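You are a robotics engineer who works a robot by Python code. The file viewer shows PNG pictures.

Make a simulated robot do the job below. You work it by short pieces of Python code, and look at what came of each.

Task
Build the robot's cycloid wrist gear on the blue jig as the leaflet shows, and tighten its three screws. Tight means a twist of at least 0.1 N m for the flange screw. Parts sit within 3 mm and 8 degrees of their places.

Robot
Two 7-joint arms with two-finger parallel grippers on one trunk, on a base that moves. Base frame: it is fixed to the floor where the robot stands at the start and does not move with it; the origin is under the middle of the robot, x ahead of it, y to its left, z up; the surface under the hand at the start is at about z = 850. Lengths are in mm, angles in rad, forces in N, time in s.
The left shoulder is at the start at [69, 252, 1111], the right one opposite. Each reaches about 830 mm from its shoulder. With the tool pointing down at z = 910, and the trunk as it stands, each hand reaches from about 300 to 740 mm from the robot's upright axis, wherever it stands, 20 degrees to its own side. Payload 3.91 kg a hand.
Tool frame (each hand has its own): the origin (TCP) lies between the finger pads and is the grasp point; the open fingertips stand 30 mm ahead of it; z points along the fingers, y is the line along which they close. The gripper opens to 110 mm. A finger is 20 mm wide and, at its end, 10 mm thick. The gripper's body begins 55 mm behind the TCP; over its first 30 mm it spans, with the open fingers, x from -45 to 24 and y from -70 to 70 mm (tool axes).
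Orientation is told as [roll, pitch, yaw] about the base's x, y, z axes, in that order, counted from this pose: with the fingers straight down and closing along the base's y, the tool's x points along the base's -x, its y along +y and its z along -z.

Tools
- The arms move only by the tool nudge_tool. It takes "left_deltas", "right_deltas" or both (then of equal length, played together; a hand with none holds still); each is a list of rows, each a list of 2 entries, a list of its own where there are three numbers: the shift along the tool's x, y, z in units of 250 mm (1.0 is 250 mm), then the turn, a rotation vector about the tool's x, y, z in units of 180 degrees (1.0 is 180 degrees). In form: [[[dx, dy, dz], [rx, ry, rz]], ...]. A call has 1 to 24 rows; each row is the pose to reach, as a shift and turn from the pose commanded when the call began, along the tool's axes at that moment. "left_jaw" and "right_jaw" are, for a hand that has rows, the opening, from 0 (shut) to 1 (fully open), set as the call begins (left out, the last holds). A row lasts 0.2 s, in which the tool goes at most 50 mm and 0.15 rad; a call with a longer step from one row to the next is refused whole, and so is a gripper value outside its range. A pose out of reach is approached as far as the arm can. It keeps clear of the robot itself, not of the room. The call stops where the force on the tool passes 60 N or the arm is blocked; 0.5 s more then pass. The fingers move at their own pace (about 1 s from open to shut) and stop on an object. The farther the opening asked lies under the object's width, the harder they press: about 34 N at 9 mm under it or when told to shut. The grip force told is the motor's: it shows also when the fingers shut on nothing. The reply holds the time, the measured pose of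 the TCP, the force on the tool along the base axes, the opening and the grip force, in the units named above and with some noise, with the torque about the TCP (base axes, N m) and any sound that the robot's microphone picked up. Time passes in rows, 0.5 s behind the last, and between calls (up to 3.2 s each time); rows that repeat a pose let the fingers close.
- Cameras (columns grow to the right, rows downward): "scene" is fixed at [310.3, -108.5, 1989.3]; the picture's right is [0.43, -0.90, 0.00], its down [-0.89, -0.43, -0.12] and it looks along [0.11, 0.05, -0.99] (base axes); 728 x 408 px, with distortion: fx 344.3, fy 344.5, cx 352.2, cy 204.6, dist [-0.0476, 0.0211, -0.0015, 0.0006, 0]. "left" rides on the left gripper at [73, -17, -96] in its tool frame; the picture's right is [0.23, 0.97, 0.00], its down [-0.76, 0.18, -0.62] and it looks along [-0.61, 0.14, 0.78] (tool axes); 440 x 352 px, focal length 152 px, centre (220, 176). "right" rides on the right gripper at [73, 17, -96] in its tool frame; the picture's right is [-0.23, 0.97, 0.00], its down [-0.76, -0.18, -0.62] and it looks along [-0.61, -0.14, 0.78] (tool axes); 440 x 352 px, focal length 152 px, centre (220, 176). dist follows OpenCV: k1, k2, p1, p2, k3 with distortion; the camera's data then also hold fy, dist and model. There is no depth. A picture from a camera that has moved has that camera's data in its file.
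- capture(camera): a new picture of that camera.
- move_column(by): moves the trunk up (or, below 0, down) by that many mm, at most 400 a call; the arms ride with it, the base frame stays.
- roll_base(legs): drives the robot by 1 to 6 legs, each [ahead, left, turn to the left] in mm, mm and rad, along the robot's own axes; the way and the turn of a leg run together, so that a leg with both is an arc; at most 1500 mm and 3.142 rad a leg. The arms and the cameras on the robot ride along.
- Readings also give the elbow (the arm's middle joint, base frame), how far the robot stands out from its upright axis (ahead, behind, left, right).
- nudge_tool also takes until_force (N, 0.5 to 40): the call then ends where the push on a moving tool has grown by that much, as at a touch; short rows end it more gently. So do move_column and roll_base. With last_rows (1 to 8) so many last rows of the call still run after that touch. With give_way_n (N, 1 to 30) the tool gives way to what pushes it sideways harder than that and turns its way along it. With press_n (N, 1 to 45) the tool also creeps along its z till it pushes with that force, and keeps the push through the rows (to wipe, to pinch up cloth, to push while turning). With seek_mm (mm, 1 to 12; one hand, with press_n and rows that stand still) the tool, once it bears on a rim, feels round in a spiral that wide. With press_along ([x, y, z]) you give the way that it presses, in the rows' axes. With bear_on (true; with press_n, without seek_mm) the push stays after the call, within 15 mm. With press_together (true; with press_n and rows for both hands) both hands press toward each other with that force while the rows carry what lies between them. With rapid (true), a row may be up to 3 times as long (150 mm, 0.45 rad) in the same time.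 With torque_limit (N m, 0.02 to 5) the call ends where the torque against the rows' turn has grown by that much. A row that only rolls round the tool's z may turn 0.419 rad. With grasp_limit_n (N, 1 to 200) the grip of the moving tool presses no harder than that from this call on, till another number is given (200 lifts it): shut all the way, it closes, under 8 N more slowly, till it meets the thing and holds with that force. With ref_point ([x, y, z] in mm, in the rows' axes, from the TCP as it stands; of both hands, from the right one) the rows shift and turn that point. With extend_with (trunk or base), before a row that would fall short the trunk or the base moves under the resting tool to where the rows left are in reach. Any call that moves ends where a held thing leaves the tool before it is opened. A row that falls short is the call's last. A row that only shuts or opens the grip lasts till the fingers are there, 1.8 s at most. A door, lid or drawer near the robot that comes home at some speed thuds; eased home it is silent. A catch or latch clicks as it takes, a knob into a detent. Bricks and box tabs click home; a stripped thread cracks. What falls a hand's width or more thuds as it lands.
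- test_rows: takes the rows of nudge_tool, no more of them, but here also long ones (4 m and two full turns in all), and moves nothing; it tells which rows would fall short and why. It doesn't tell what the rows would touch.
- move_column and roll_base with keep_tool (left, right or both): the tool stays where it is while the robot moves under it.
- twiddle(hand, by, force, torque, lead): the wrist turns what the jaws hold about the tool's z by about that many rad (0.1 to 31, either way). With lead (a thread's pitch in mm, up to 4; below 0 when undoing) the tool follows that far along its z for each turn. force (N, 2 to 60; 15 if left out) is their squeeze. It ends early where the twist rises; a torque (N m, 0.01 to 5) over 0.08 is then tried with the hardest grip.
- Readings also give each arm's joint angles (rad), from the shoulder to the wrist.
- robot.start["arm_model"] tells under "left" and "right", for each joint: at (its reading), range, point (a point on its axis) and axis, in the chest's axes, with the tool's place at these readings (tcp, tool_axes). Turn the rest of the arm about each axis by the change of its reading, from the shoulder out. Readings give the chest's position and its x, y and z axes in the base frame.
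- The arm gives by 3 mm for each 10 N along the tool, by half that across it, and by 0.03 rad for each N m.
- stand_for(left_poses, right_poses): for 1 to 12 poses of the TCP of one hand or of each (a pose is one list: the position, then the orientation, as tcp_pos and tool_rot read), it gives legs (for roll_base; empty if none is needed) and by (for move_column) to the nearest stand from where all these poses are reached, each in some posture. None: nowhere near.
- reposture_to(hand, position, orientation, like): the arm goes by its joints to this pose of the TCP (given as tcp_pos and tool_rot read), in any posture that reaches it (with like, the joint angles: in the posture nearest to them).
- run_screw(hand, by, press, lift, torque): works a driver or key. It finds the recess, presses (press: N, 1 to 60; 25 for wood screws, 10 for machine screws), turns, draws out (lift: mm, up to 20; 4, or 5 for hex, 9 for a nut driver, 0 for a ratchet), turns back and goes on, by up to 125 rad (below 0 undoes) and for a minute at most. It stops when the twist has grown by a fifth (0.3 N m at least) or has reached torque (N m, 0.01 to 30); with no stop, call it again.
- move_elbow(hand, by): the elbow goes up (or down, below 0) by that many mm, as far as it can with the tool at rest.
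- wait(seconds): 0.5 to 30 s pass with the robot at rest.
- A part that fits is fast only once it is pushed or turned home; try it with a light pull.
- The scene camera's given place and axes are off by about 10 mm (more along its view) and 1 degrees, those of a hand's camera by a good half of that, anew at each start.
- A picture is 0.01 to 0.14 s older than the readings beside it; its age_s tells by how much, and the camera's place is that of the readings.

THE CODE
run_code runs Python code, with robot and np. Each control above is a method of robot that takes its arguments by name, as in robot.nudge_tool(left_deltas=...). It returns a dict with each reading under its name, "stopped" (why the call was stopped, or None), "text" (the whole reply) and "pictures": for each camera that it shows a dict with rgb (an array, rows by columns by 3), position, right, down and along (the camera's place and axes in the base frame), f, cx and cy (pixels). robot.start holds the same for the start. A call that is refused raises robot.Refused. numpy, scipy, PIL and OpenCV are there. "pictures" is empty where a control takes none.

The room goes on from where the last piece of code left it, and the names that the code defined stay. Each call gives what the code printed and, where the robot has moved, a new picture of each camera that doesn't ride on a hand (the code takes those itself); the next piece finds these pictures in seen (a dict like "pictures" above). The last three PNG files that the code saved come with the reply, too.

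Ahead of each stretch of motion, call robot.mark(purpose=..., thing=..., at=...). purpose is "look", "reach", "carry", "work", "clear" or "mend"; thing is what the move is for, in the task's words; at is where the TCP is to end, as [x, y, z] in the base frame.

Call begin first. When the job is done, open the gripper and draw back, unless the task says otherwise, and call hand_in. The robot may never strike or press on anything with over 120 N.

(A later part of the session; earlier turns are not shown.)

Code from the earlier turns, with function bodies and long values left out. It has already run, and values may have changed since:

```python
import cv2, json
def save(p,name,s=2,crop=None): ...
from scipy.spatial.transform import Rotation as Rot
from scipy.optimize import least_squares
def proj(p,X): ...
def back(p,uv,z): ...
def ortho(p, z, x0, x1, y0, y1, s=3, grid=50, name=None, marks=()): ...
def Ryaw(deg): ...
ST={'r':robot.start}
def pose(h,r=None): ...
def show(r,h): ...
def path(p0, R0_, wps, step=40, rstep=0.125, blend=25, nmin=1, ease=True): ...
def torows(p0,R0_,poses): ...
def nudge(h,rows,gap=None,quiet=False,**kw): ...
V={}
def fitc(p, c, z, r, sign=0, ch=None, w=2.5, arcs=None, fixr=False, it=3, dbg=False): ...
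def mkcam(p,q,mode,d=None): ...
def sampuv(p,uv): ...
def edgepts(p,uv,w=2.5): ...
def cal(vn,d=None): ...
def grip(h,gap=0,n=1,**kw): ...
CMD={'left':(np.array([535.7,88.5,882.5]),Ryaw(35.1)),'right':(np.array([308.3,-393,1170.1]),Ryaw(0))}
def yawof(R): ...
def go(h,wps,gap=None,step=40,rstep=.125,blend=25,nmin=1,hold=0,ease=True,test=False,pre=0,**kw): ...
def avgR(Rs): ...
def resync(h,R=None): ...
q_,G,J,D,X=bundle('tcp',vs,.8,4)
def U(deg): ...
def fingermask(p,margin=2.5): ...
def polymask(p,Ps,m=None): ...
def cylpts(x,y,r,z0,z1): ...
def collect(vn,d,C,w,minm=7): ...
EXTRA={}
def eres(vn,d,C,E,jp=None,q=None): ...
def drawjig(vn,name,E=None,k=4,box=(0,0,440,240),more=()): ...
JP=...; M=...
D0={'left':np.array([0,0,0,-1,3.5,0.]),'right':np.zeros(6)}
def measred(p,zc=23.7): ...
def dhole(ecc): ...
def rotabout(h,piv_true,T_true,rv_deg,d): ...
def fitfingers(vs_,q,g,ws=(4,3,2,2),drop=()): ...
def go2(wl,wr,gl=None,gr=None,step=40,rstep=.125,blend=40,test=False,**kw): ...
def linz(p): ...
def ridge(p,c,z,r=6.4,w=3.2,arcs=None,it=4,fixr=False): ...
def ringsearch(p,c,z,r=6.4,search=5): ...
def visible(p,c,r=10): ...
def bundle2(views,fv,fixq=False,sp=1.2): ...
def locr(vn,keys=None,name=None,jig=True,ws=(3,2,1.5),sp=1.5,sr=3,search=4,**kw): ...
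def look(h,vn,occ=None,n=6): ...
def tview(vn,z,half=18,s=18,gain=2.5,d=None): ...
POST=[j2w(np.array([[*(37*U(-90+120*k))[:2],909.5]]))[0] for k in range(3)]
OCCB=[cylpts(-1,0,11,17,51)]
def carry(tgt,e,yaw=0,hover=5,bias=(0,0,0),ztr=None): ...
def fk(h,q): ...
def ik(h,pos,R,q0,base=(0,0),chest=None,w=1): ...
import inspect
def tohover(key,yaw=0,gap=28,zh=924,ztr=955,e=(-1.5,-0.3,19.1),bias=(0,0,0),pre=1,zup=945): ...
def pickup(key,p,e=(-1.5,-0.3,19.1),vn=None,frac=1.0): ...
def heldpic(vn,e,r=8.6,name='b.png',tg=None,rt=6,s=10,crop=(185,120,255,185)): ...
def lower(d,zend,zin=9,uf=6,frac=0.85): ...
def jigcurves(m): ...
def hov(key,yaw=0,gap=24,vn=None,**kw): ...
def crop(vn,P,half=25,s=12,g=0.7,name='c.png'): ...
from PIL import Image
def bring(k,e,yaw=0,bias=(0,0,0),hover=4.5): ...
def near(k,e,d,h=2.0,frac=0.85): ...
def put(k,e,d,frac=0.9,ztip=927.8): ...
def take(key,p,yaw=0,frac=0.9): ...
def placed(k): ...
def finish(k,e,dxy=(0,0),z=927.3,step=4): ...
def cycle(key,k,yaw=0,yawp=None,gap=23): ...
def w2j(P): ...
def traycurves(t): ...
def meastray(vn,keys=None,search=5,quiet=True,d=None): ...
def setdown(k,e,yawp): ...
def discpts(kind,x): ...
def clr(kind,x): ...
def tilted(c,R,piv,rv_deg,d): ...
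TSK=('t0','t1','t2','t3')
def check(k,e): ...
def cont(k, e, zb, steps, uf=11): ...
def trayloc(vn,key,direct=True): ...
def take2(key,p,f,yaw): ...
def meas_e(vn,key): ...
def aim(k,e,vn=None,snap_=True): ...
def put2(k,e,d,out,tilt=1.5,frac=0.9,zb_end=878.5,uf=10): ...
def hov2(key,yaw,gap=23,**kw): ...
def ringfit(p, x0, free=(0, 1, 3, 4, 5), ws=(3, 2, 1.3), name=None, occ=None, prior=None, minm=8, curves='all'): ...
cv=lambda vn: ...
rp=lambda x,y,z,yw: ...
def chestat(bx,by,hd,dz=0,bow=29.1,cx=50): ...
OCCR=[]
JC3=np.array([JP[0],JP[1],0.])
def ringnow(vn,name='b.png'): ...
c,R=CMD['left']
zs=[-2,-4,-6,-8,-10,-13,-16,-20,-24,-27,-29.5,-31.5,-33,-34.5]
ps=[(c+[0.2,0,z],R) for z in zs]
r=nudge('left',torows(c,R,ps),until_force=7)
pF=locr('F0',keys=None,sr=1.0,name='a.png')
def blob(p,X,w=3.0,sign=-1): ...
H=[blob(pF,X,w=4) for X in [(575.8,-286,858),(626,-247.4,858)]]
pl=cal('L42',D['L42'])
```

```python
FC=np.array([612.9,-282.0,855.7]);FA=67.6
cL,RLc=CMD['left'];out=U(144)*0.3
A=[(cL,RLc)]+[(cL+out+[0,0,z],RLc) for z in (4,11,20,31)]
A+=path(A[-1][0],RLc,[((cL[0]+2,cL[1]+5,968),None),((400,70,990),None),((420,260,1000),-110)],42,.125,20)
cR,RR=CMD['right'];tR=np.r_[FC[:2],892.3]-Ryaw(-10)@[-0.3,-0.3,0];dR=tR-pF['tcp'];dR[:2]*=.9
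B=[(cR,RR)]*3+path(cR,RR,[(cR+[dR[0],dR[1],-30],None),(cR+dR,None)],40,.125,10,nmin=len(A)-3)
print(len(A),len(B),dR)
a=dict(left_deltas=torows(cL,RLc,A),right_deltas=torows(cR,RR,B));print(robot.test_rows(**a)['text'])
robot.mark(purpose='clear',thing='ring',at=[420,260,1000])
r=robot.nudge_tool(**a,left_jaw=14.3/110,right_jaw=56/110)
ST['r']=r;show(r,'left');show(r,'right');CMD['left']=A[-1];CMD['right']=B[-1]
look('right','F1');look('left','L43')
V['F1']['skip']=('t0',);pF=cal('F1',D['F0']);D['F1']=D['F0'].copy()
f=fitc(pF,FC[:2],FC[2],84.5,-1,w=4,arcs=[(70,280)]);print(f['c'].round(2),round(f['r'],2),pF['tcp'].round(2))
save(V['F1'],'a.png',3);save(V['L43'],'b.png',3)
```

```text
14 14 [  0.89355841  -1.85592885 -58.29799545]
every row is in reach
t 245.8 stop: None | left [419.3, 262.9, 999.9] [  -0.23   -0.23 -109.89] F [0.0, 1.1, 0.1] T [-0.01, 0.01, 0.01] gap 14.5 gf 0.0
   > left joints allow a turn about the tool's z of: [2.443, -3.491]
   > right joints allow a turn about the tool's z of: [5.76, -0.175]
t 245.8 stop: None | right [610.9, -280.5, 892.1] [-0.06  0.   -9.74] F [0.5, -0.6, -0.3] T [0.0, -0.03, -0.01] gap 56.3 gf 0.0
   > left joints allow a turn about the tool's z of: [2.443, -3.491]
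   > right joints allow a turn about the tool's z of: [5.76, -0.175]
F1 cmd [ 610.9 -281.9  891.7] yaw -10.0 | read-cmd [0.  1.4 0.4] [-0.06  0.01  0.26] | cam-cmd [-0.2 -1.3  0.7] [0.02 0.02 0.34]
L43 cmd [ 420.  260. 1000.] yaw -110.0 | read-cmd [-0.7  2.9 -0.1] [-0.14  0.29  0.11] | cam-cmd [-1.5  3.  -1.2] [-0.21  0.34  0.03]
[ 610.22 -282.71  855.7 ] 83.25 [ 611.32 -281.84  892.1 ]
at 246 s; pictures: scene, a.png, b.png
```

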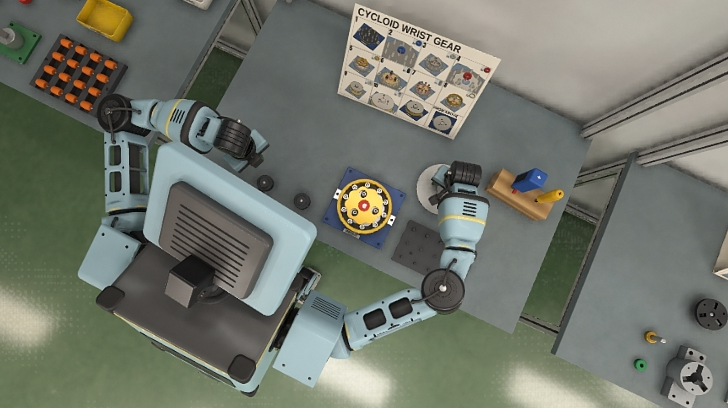

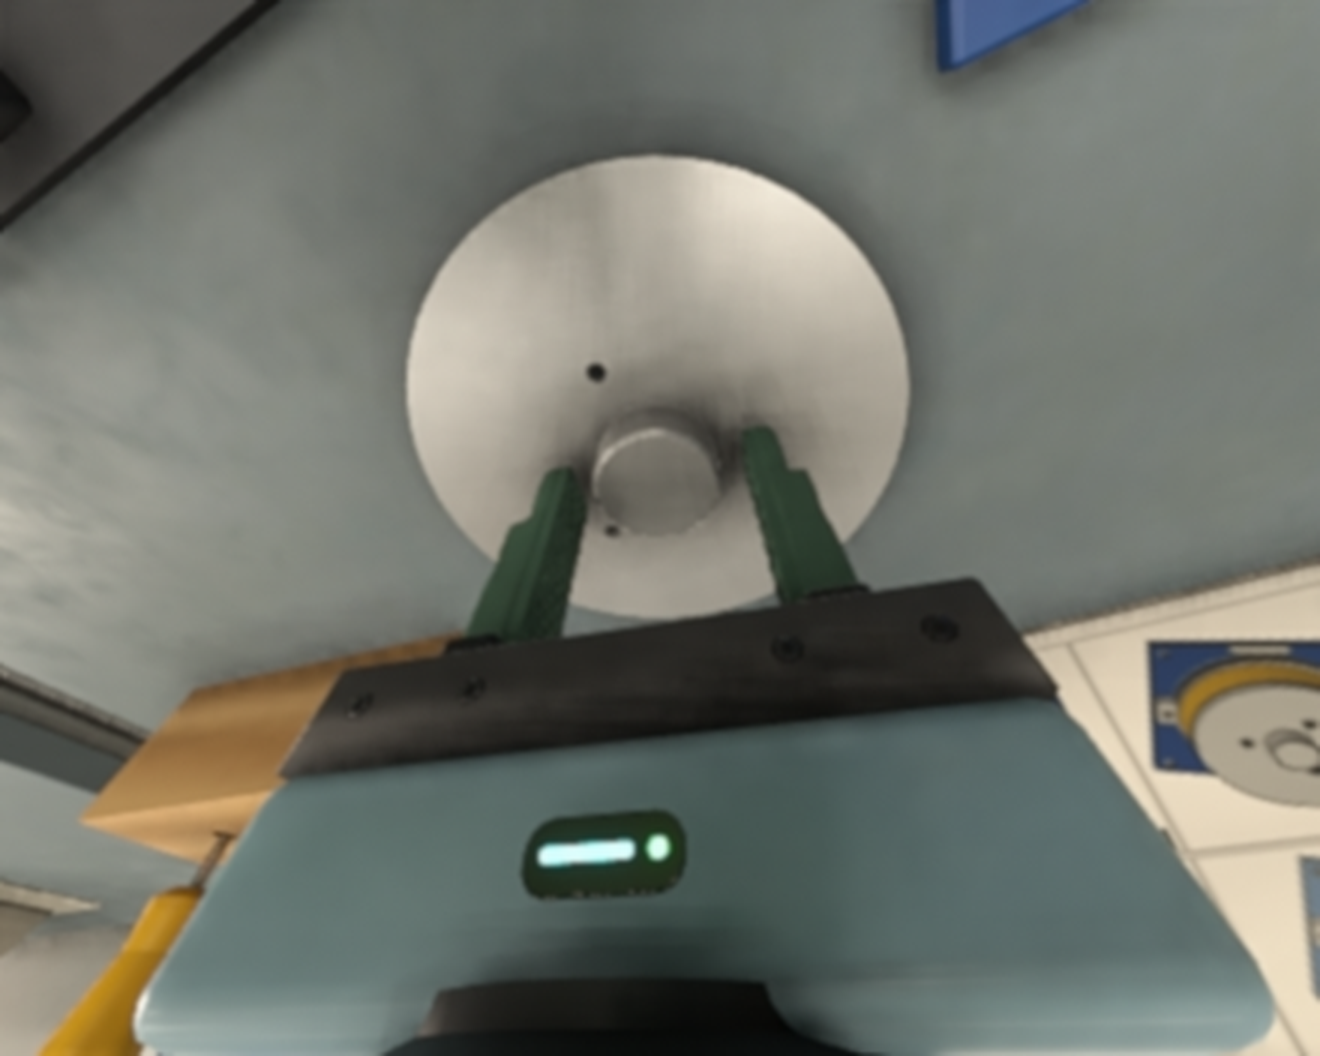

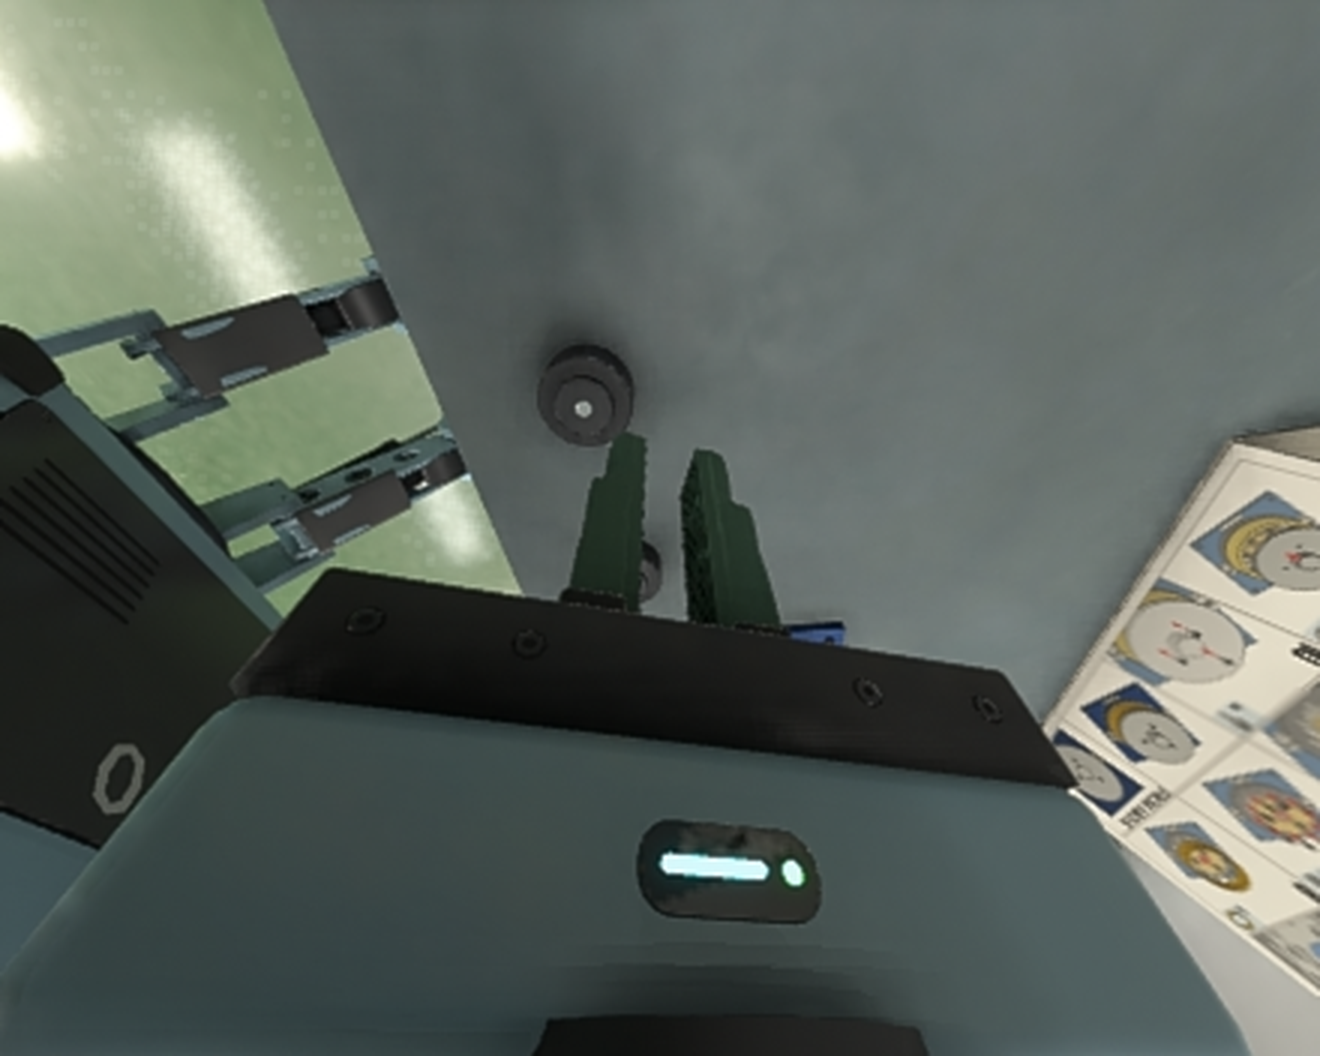

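```python
robot.mark(purpose='reach',thing='flange',at=[611,-282,892])
r=grip('right')
look('right','F2');D['F2']=D['F0'].copy()
def flfit(vn,x0,ws=(3,2,1.3),free=(0,1,2,3),Rf=84.5,name=None,arc=(70,290),tp=.15,bgmask=None):
    # flange top in TOOL frame: x=cx,cy,cz,angle(deg, about tool z of hole 0),tiltx,tilty
    p=cal(vn,D[vn]);fm=fingermask(p);x=np.array(x0,float);th=np.radians(np.arange(0,360,2.));Uc=np.stack([np.cos(th),np.sin(th),0*th],1)
    def W(x,P): return p['tcp']+(Rot.from_rotvec(np.radians([x[4],x[5],0])).apply(P)+x[:3])@p['R'].T
    hole=lambda x,k:W(x,37*np.array([[np.cos(np.radians(x[3]+120*k)),np.sin(np.radians(x[3]+120*k)),0]]))[0]
    for w in ws:
        uv=proj(p,W(x,Uc*Rf));e_,ok,m=edgepts(p,uv,w);t=np.gradient(uv,axis=0);t/=np.linalg.norm(t,axis=1,keepdims=True);N=np.stack([-t[:,1],t[:,0]],1)
        ii=np.clip(uv,0,[439,351]).astype(int);ok=(m>6)&~fm[ii[:,1],ii[:,0]]&(np.linalg.norm(e_-uv,axis=1)<w*.9)
        if bgmask is not None: ok&=bgmask[ii[:,1],ii[:,0]]==0
        h0=blob(p,hole(x,0),w=5)
        fr=list(free)
        def res(y):
            xx=x.copy();xx[fr]=y
            return np.r_[((proj(p,W(xx,Uc[ok]*Rf))-e_[ok])*N[ok]).sum(1)/.25,(proj(p,hole(xx,0))-h0)/.05,(xx[4:]-np.array(x0[4:]))/tp]
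        s=least_squares(res,x[fr],loss='soft_l1');x[fr]=s.x
    print('flange in tool',x.round(2),'n',ok.sum(),'med %.2f'%(np.median(abs(s.fun))*.25),'hole res',(proj(p,hole(x,0))-h0).round(2))
    if name:
        k=5;im=cv2.resize(np.clip(p.get('raw',p['f32'])[30:230,110:330]*1.2,0,255).astype(np.uint8),None,fx=k,fy=k,interpolation=cv2.INTER_CUBIC)
        for u in (proj(p,W(x,Uc*Rf))-[110,30])*k:cv2.circle(im,(int(u[0]),int(u[1])),1,(255,0,255),-1)
        for j in range(3):
            u=(proj(p,hole(x,j))-[110,30])*k;cv2.circle(im,(int(u[0]),int(u[1])),14,(0,255,255),1)
        Image.fromarray(im).save(name)
    return x
pF=cal('F2',D['F2']);hv=pF['R'].T@U(187.6);a0=np.degrees(np.arctan2(hv[1],hv[0]))
XF=flfit('F2',[0,-.3,38,a0,0,0],name='a.png')
XF2=flfit('F2',XF,free=(0,1,2,3,4,5),tp=3)
```

```text
t 246.9 stop: None | right [611.2, -280.6, 892.3] [-0.06  0.   -9.74] F [-0.5, 0.5, 0.7] T [-0.01, 0.02, 0.0] gap 41.3 gf 34.1
   > right joints allow a turn about the tool's z of: [5.76, -0.175]
F2 cmd [ 610.9 -281.9  891.7] yaw -10.0 | read-cmd [0.3 1.3 0.6] [-0.06  0.01  0.26] | cam-cmd [ 0.  -1.4  0.8] [-0.01 -0.    0.33]
flange in tool [ -0.61  -0.38  37.   -17.2    0.     0.  ] n 130 med 0.07 hole res [0.03 0.1 ]
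flange in tool [ -0.6   -0.31  37.03 -17.32   0.14  -0.14] n 131 med 0.07 hole res [0.03 0.07]
at 247 s; pictures: scene, a.png
```

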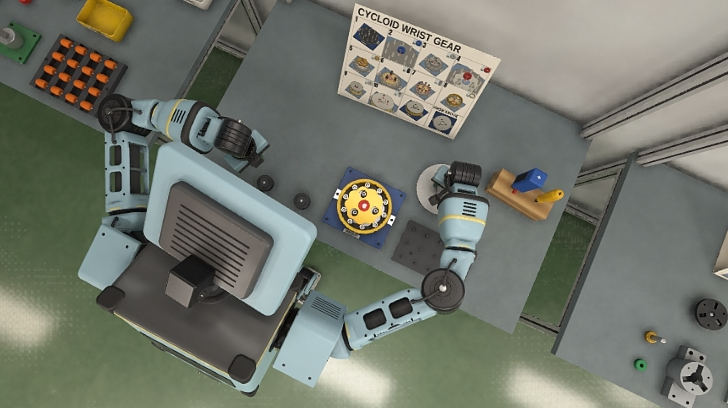

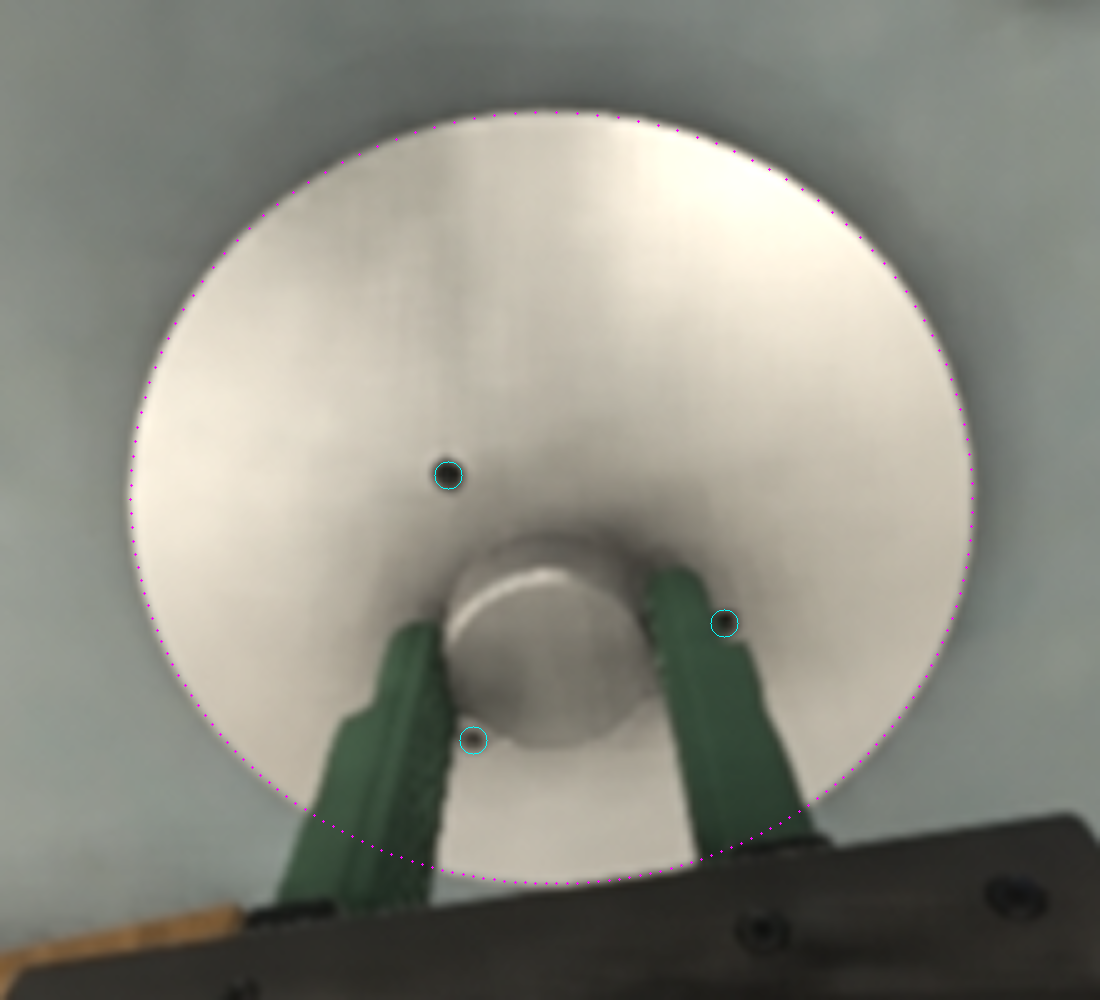

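```python
EF=np.array([-0.6,-0.35,37.0]);AF=-17.25
OCCF=[EF+cylpts(0,0,86.5,-1,7)]
YF=149.95-180+AF;tF=np.array([JP[0],JP[1],909.5+6+6.5])-Ryaw(YF)@EF;print(YF,tF)
CMD['right']=((pose('right')[0]+pF['tcp'])/2,avgR([pose('right')[1],pF['R']]))
c=CMD['right'][0]
robot.mark(purpose='carry',thing='flange',at=[float(tF[0]),float(tF[1]),952.5])
r=go('right',[((c[0],c[1],925),None),((585,-247,972),-16),((tF[0]+10,tF[1]-12,972),YF),(tF,YF)],blend=16,step=32)
look('right','F3',OCCF);V['F3']['skip']=TSK
pF=locr('F3',keys=None,name='a.png',sr=2)
m=np.zeros((352,440),np.uint8)
XF=flfit('F3',np.r_[EF,AF,0,0],name='b.png')
def flerr(p,x):
    cen=p['tcp']+p['R']@x[:3];hv=p['R']@np.array([np.cos(np.radians(x[3])),np.sin(np.radians(x[3])),0])
    ang=np.degrees(np.arctan2(hv[1],hv[0]))-149.95
    print('flange centre off',(cen-JC3).round(2),'angle off %.2f'%ang,'tilt',np.degrees(p['R'][:2,2]).round(2));return cen,ang
cen,ang=flerr(pF,XF)
```

```text
-47.30000000000001 [446.50411919 -78.05351975 959.        ]
t 249.9 stop: None | right [444.0, -80.7, 959.4] [ -0.06  -0.06 -47.21] F [0.7, 0.5, -6.2] T [0.01, 0.03, -0.01] gap 41.3 gf 33.8
   > right joints allow a turn about the tool's z of: [4.363, -1.745]
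F3 cmd [446.5 -78.1 959. ] yaw -47.3 | read-cmd [-2.5 -2.6  0.4] [-0.08  0.    0.09] | cam-cmd [-1.4 -4.9  0.3] [ 0.15 -0.09  0.15]
F3 loc [ 1.4 -4.4 -5.8 57.6  7.7  1.9] edges 131 pts 0 med 0.60 | tcp [445.93 -86.19 953.57] yaw -47.03 true-cmd [-0.57 -8.14 -5.43]
flange in tool [ -0.63  -0.4   36.9  -17.25   0.     0.  ] n 132 med 0.09 hole res [0.03 0.12]
flange centre off [ -0.85  -6.05 916.69] angle off 0.28 tilt [-0.4   3.33]
at 250 s; pictures: scene, a.png, b.png
```

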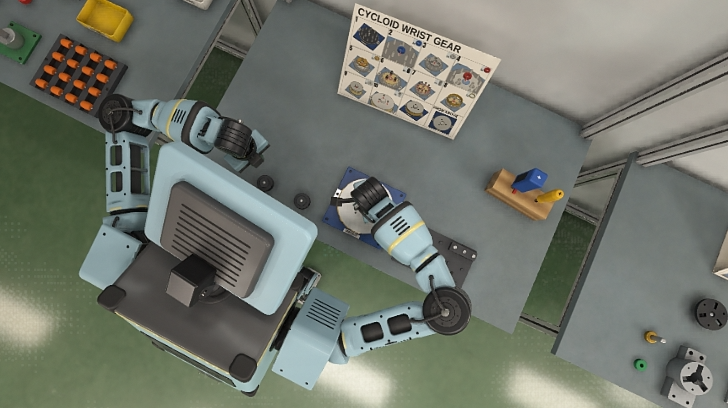

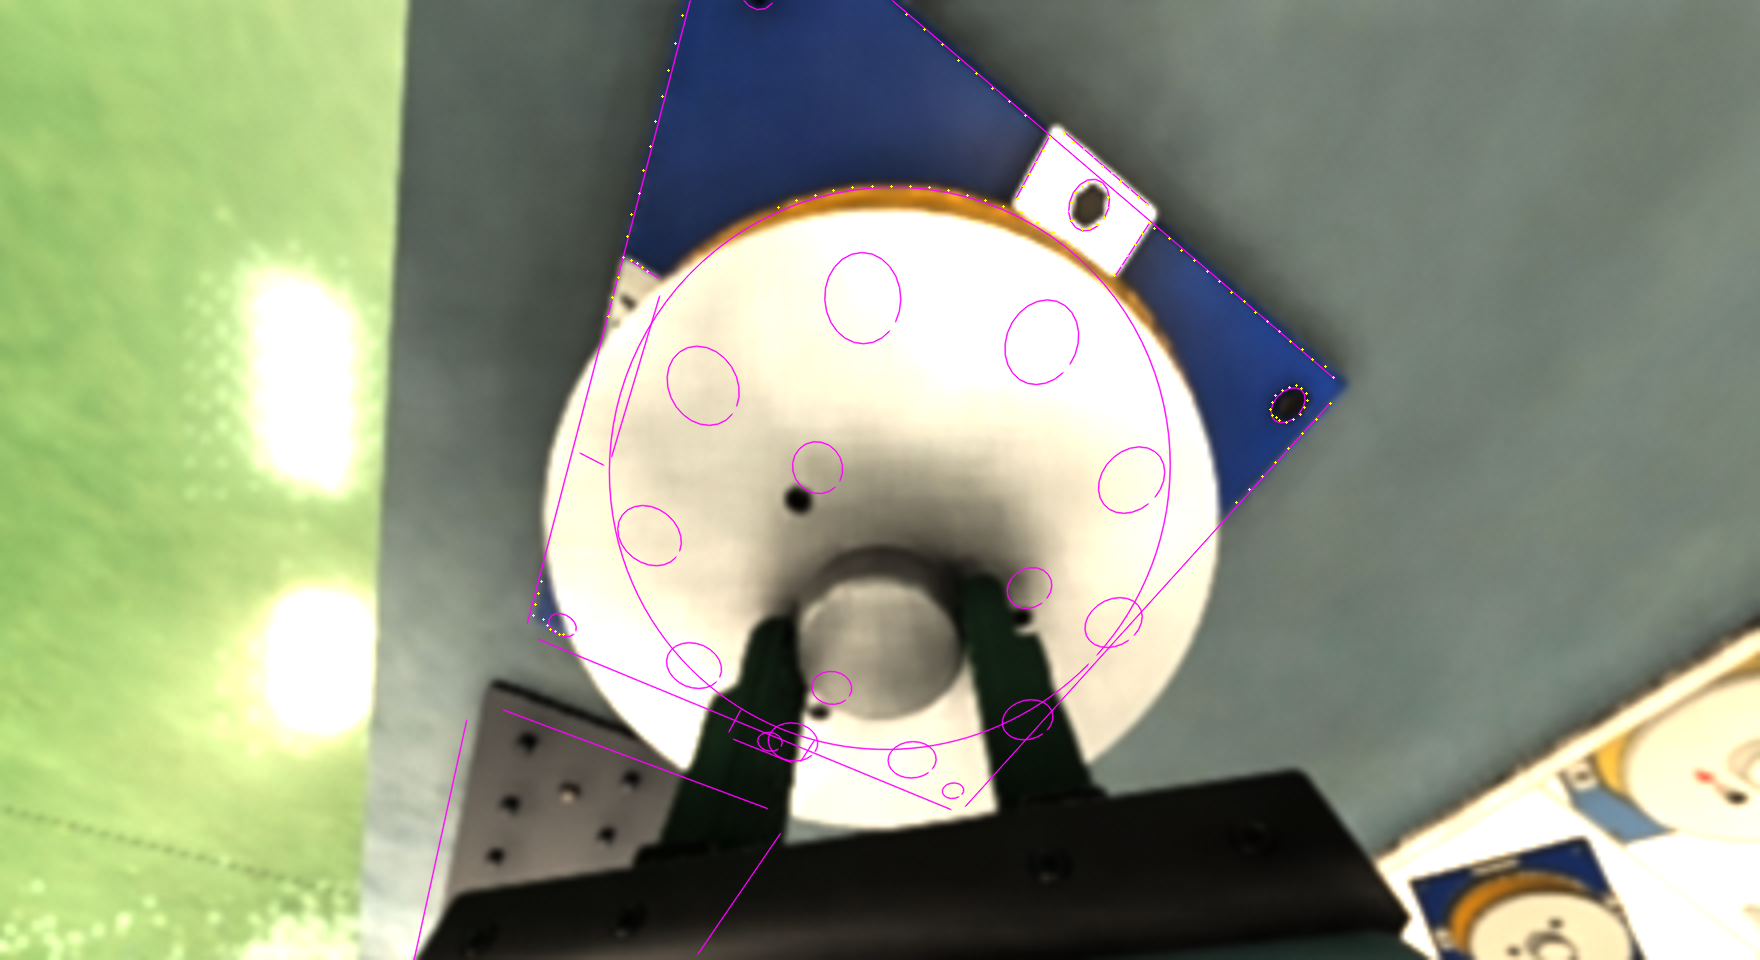

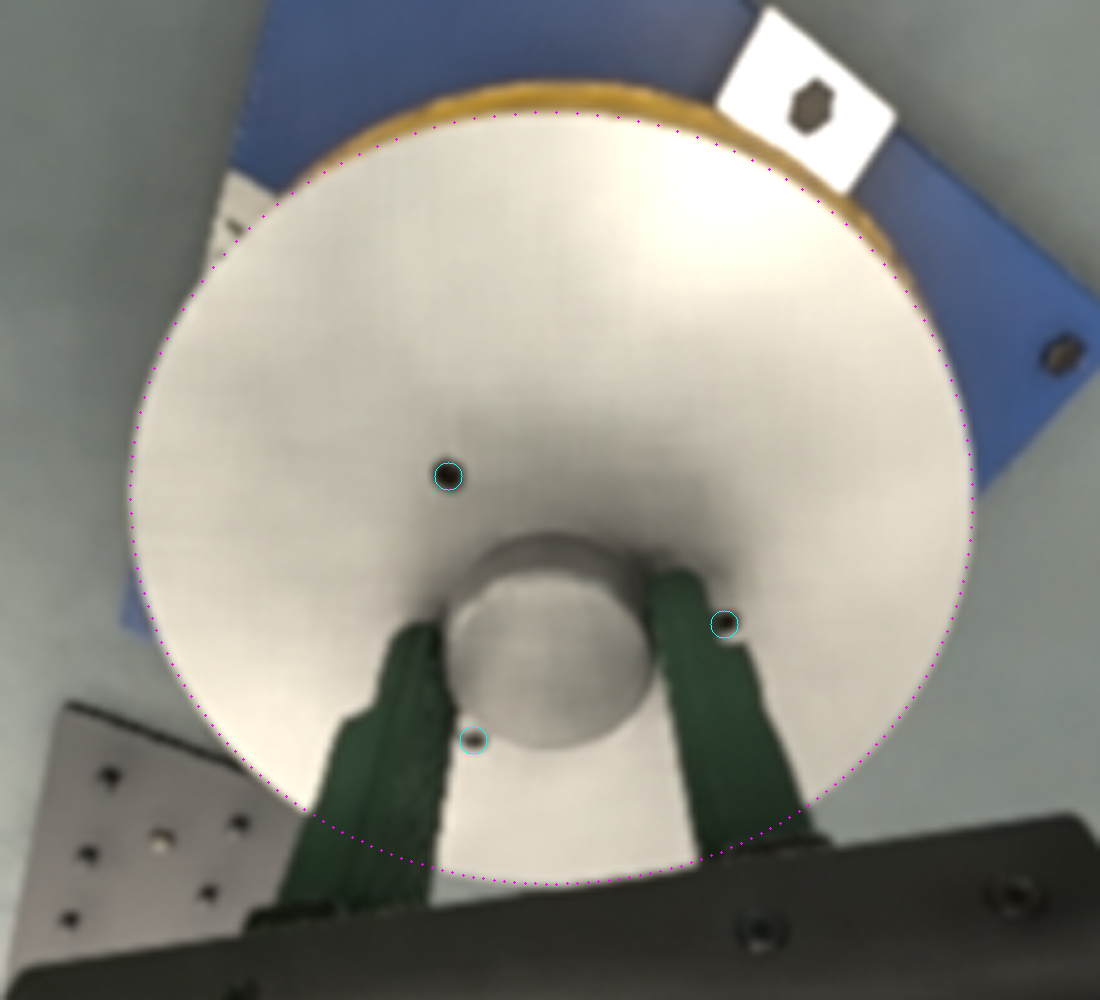

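```python
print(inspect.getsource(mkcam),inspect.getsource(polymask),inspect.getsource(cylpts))
def locO(vn,sr=1.5,sp=1.5,tray=False,name=None,ws=(3,2,1.5),quiet=False,store=True,mask_r=90):
    v=V[vn];h=v['hand'];d=D0[h].copy();C={k:c for k,c in jigcurves(M).items() if k[:2] in('pl','la','bo','co','ce','cb')}
    if tray:C.update({k:EXTRA[k] for k in('t0','t1','t3')})
    sk=v.get('skip',());v['skip']=();wo=v.get('wocc',[]);v['wocc']=[cylpts(JP[0],JP[1],88,872,919)]
    for w in ws:
        E=collect(vn,d,C,w,minm=4)
        def f(d):
            r_=eres(vn,d,C,E)/.5;r_=np.sign(r_)*np.sqrt(np.log1p(r_**2))*.6
            return np.r_[(d-D0[h])/[sp,sp,sp,sr,sr,2*sr],r_]
        s=least_squares(f,d);d=s.x
    v['skip']=sk;v['wocc']=wo;p=cal(vn,d)
    if store:D[vn]=d
    if not quiet:print(vn,'locO',d.round(1),'n',sum(len(e[0]) for e in E.values()),'med %.2f'%np.median(abs(eres(vn,d,C,E))),'tcp',p['tcp'].round(2),'yaw %.2f'%yawof(p['R']),'tilt',np.degrees(p['R'][:2,2]).round(2))
    if name:
        sv=D.get(vn);D[vn]=d;drawjig(vn,name,E);D[vn]=sv
    return p,E
for vn in ['P9','I9','R8','N8','P6','N6','P7','N7','P5','I5','P0','R17']:
    p,E=locO(vn,store=False);o=[]
    for P_ in POST:
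        if visible(p,P_,7) and not any(polymask(p,p['tcp']+Ps@p['R'].T)[int(proj(p,P_)[1]),int(proj(p,P_)[0])] for Ps in OCCB):
            f=fitc(p,P_[:2],909.0,5.9,-1,w=2,fixr=True)
            if f:o.append((f['c']-P_)[:2].round(2))
    print('     posts seen off',o)
p,E=locO('F3',name='a.png');cen,ang=flerr(p,XF)
```

```text
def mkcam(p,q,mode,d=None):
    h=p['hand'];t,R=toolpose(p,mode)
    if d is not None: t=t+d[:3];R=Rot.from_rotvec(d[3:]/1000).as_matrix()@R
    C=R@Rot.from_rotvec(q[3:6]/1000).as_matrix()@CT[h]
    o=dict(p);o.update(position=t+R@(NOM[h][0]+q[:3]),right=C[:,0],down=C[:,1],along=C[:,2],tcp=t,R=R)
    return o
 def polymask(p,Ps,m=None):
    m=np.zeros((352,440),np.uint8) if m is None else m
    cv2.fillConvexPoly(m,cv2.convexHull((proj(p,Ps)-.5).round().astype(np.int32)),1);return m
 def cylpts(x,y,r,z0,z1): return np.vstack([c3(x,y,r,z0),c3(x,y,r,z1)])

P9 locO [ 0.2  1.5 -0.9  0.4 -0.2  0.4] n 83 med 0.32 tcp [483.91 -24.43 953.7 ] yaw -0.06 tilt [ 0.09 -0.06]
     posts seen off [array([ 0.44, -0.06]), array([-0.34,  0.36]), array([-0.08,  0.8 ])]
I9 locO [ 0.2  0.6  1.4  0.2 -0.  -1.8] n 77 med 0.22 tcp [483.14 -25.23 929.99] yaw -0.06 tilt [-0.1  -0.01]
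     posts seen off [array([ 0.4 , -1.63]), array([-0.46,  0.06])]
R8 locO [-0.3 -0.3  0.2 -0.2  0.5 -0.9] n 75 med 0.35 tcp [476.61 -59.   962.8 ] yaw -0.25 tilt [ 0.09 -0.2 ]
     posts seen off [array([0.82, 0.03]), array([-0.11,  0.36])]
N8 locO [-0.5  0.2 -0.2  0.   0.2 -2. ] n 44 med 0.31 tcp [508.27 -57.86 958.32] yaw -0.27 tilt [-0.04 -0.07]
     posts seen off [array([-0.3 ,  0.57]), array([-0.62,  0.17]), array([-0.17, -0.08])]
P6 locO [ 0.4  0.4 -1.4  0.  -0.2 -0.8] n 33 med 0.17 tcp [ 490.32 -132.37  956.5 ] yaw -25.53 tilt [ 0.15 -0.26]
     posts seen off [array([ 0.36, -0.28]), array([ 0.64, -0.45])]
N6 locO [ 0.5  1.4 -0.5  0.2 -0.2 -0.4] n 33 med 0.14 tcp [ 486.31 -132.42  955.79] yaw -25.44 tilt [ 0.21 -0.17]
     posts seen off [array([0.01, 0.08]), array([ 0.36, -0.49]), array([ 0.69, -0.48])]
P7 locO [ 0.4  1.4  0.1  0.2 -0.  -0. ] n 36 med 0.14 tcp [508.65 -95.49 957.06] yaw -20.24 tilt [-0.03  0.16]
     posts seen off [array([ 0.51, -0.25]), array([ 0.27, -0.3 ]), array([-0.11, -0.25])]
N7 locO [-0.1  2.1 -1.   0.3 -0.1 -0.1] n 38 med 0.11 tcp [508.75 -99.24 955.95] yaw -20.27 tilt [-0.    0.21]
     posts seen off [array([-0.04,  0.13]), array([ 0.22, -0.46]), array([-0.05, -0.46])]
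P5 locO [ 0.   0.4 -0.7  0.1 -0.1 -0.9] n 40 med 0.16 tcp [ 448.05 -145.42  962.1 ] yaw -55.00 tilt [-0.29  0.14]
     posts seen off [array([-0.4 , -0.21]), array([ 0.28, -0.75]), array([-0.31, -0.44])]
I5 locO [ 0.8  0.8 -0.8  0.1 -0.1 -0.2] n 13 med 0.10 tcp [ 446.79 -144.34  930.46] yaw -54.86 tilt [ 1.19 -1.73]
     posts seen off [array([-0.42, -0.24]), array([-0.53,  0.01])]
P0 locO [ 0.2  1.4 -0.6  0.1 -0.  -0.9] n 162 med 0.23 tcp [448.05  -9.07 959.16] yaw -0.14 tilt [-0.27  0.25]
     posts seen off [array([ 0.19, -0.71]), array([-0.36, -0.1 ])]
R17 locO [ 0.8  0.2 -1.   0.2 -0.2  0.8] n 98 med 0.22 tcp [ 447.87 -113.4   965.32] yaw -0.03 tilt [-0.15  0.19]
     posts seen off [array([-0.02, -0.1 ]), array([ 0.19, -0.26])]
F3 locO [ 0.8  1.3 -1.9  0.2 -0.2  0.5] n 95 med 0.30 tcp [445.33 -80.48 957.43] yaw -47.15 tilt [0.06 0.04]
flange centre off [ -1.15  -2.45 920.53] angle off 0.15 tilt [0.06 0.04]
at 250 s; pictures: a.png
```

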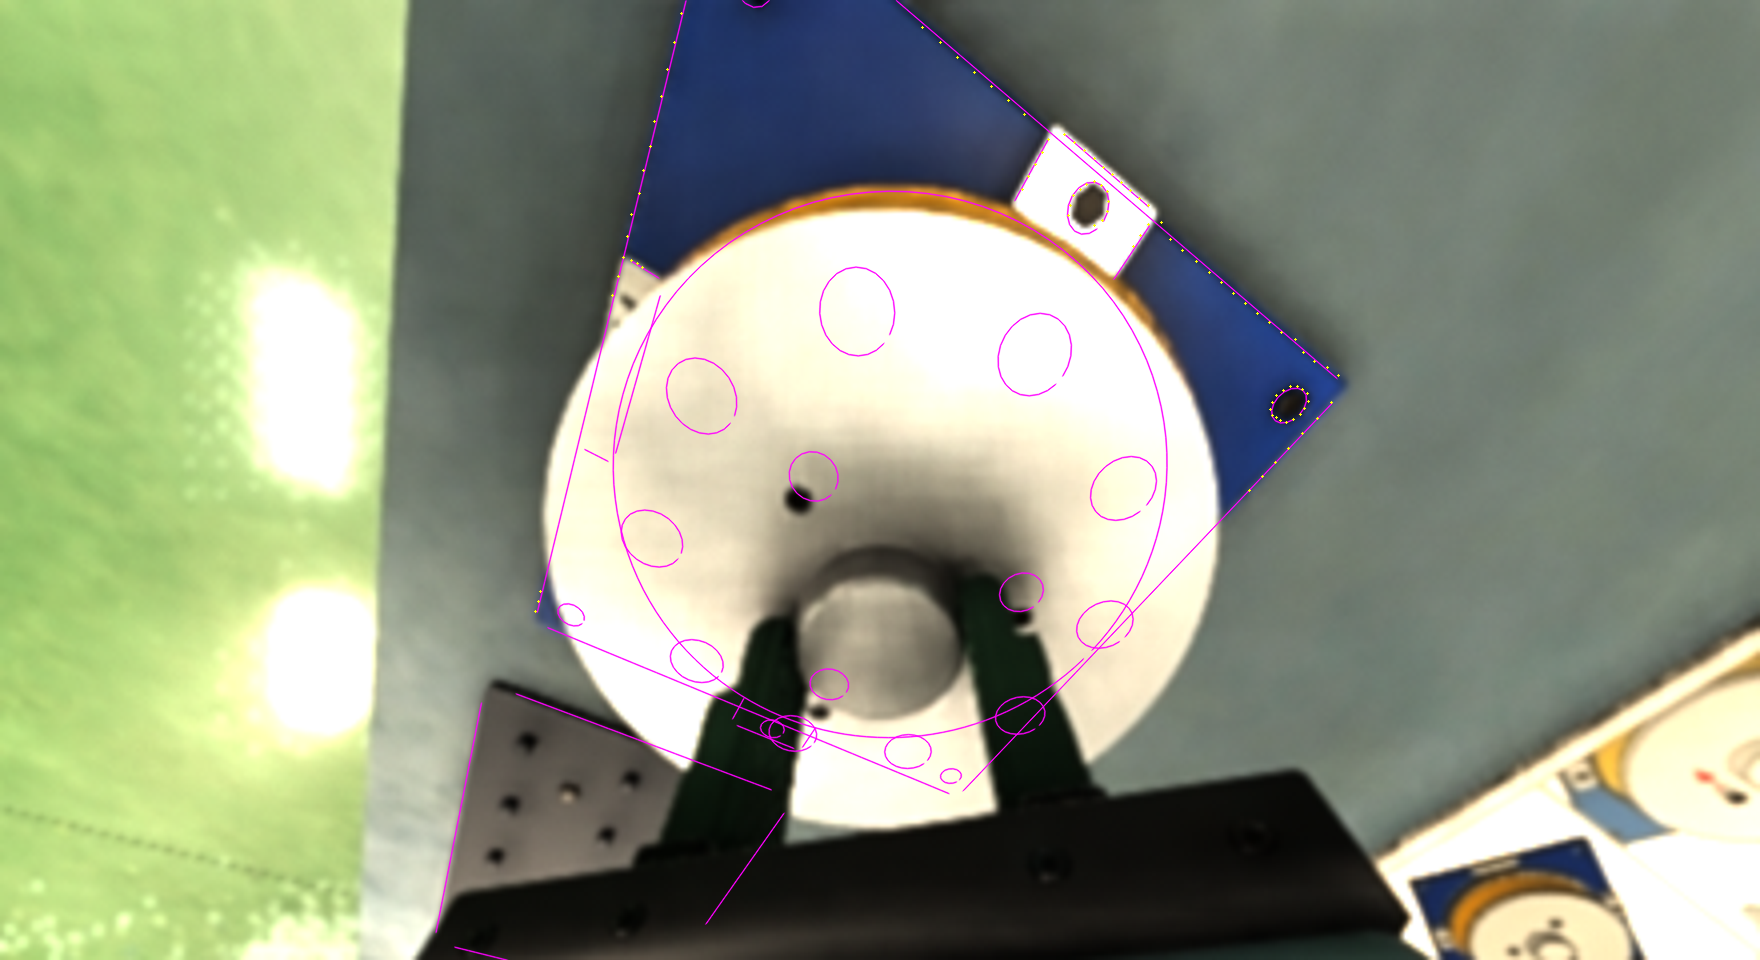

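```python
t1=rotabout('right',cen,p['tcp'],[0,0,-ang],[1.1,2.3,-1.2])
r=go('right',[t1],nmin=2)
look('right','F4',OCCF,n=10)
p,E=locO('F4',name='a.png');XF=flfit('F4',XF);cen,ang=flerr(p,XF)
p2,_=locO('F4',tray=True,store=False);flerr(p2,XF)
```

```text
t 250.5 stop: None | right [446.6, -77.3, 956.9] [ -0.17  -0.06 -47.21] F [0.3, 0.6, -5.7] T [0.0, 0.01, 0.0] gap 41.3 gf 33.3
   > right joints allow a turn about the tool's z of: [4.363, -1.745]
F4 cmd [447.6 -75.8 957.8] yaw -47.5 | read-cmd [-1.  -1.5 -0.9] [-0.16  0.09  0.24] | cam-cmd [-1.3 -4.3 -0.1] [-0.02 -0.03  0.43]
F4 locO [ 0.6  0.7  0.1  0.4 -0.3 -0.7] n 96 med 0.30 tcp [447.06 -77.92 957.41] yaw -47.16 tilt [-0.01 -0.07]
flange in tool [ -0.61  -0.41  36.9  -17.17   0.     0.  ] n 131 med 0.10 hole res [0.03 0.13]
flange centre off [  0.52   0.04 920.51] angle off 0.06 tilt [-0.01 -0.07]
F4 locO [ 0.5  0.8 -0.2  0.9 -0.5 -1.7] n 146 med 0.25 tcp [446.96 -77.92 957.13] yaw -47.22 tilt [ 0.   -0.04]
flange centre off [  0.42   0.07 920.23] angle off 0.00 tilt [ 0.   -0.04]
at 251 s; pictures: scene, a.png
```

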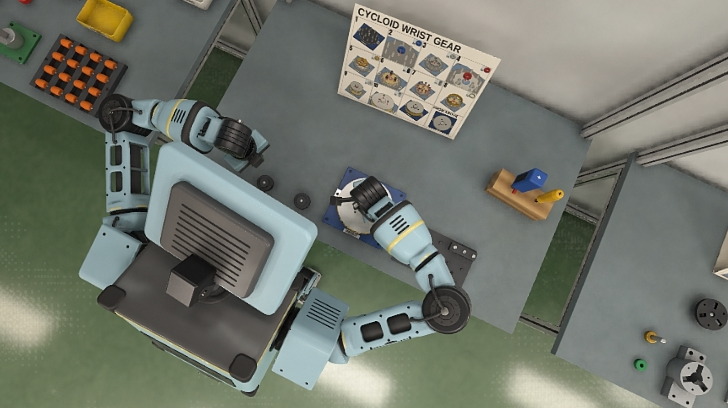

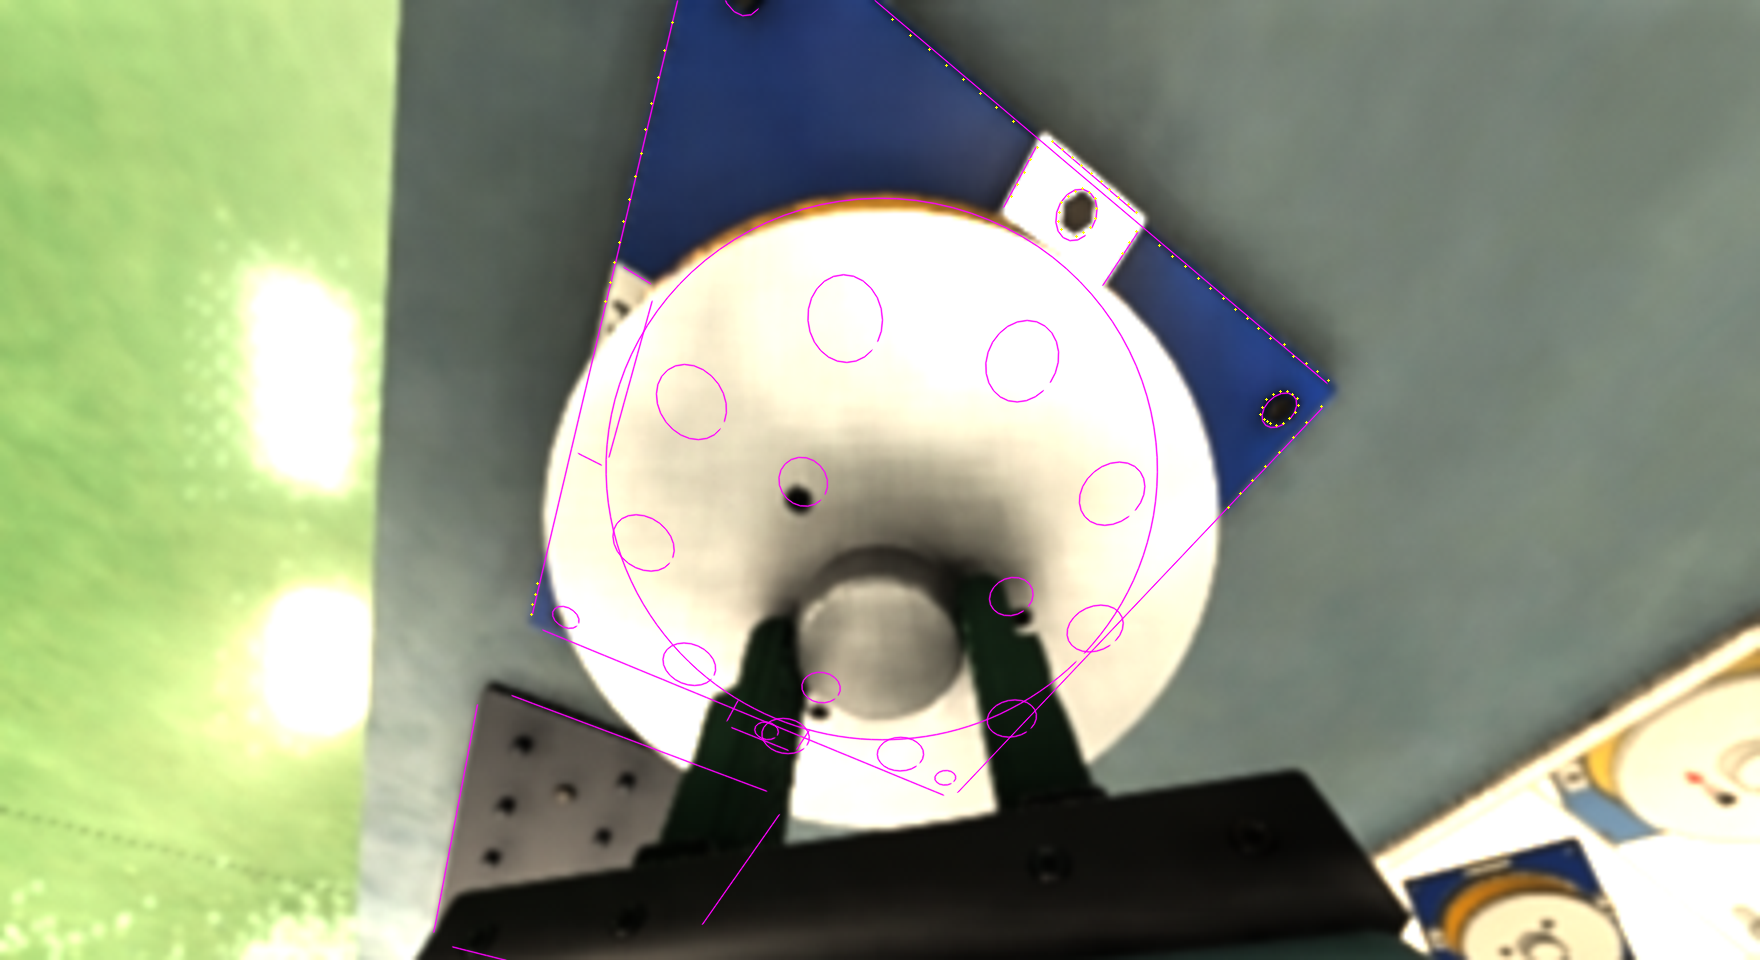

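```python
c,R=CMD['right']
ps=[(c+[-0.35,-0.3,-z],R) for z in np.arange(1,12.1,1.0)]
r=nudge('right',torows(c,R,ps),until_force=6);CMD['right']=ps[-1]
if r['stopped']:resync('right')
look('right','F5',OCCF,n=10)
p,E=locO('F5',name='a.png');XF=flfit('F5',XF);cen,ang=flerr(p,XF)
p2,_=locO('F5',tray=True,store=False);flerr(p2,XF)
def holepic(vns,name='b.png'):
    ims=[]
    for vn in vns:
        f=V[vn].get('raw',V[vn]['f32']);ims.append(cv2.resize(np.clip(255*(np.clip(f[117:133,191:208],0,255)/255)**.7,0,255).astype(np.uint8),None,fx=22,fy=22,interpolation=cv2.INTER_NEAREST))
    Image.fromarray(np.hstack(ims)).save(name)
holepic(['F2','F3','F4','F5'])
```

```text
t 252.3 stop: stopped in row 6 (right hand): the force on the tool changed by as much as was asked; the commanded pose now lies on the row's line, as far along as the tool got | right [446.0, -75.9, 954.7] [ -0.17  -0.17 -47.27] F [-0.1, 0.2, -6.1] T [0.02, -0.01, 0.03] gap 41.3 gf 33.9
   > right joints allow a turn about the tool's z of: [4.189, -1.745]
   > stopped in row 6 (right hand): the force on the tool changed by as much as was asked; the commanded pose now lies on the row's line, as far along as the tool got
F5 cmd [446.3 -77.6 955. ] yaw -47.2 | read-cmd [-0.3  1.7 -0.3] [-0.    0.06 -0.08] | cam-cmd [ 0.3 -1.7  0.3] [ 0.   -0.06  0.08]
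F5 locO [ 1.4  1.1 -0.3  0.4 -0.4 -0. ] n 102 med 0.34 tcp [447.62 -76.48 954.74] yaw -47.19 tilt [ 0.07 -0.22]
flange in tool [ -0.62  -0.41  36.9  -17.15   0.     0.  ] n 132 med 0.11 hole res [0.03 0.1 ]
flange centre off [  1.13   1.38 917.84] angle off 0.01 tilt [ 0.07 -0.22]
F5 locO [ 1.2  1.2 -0.7  0.9 -0.7 -1.9] n 149 med 0.27 tcp [447.46 -76.39 954.36] yaw -47.30 tilt [ 0.09 -0.19]
flange centre off [  0.97   1.49 917.45] angle off -0.09 tilt [ 0.09 -0.19]
at 252 s; pictures: scene, a.png, b.png
```

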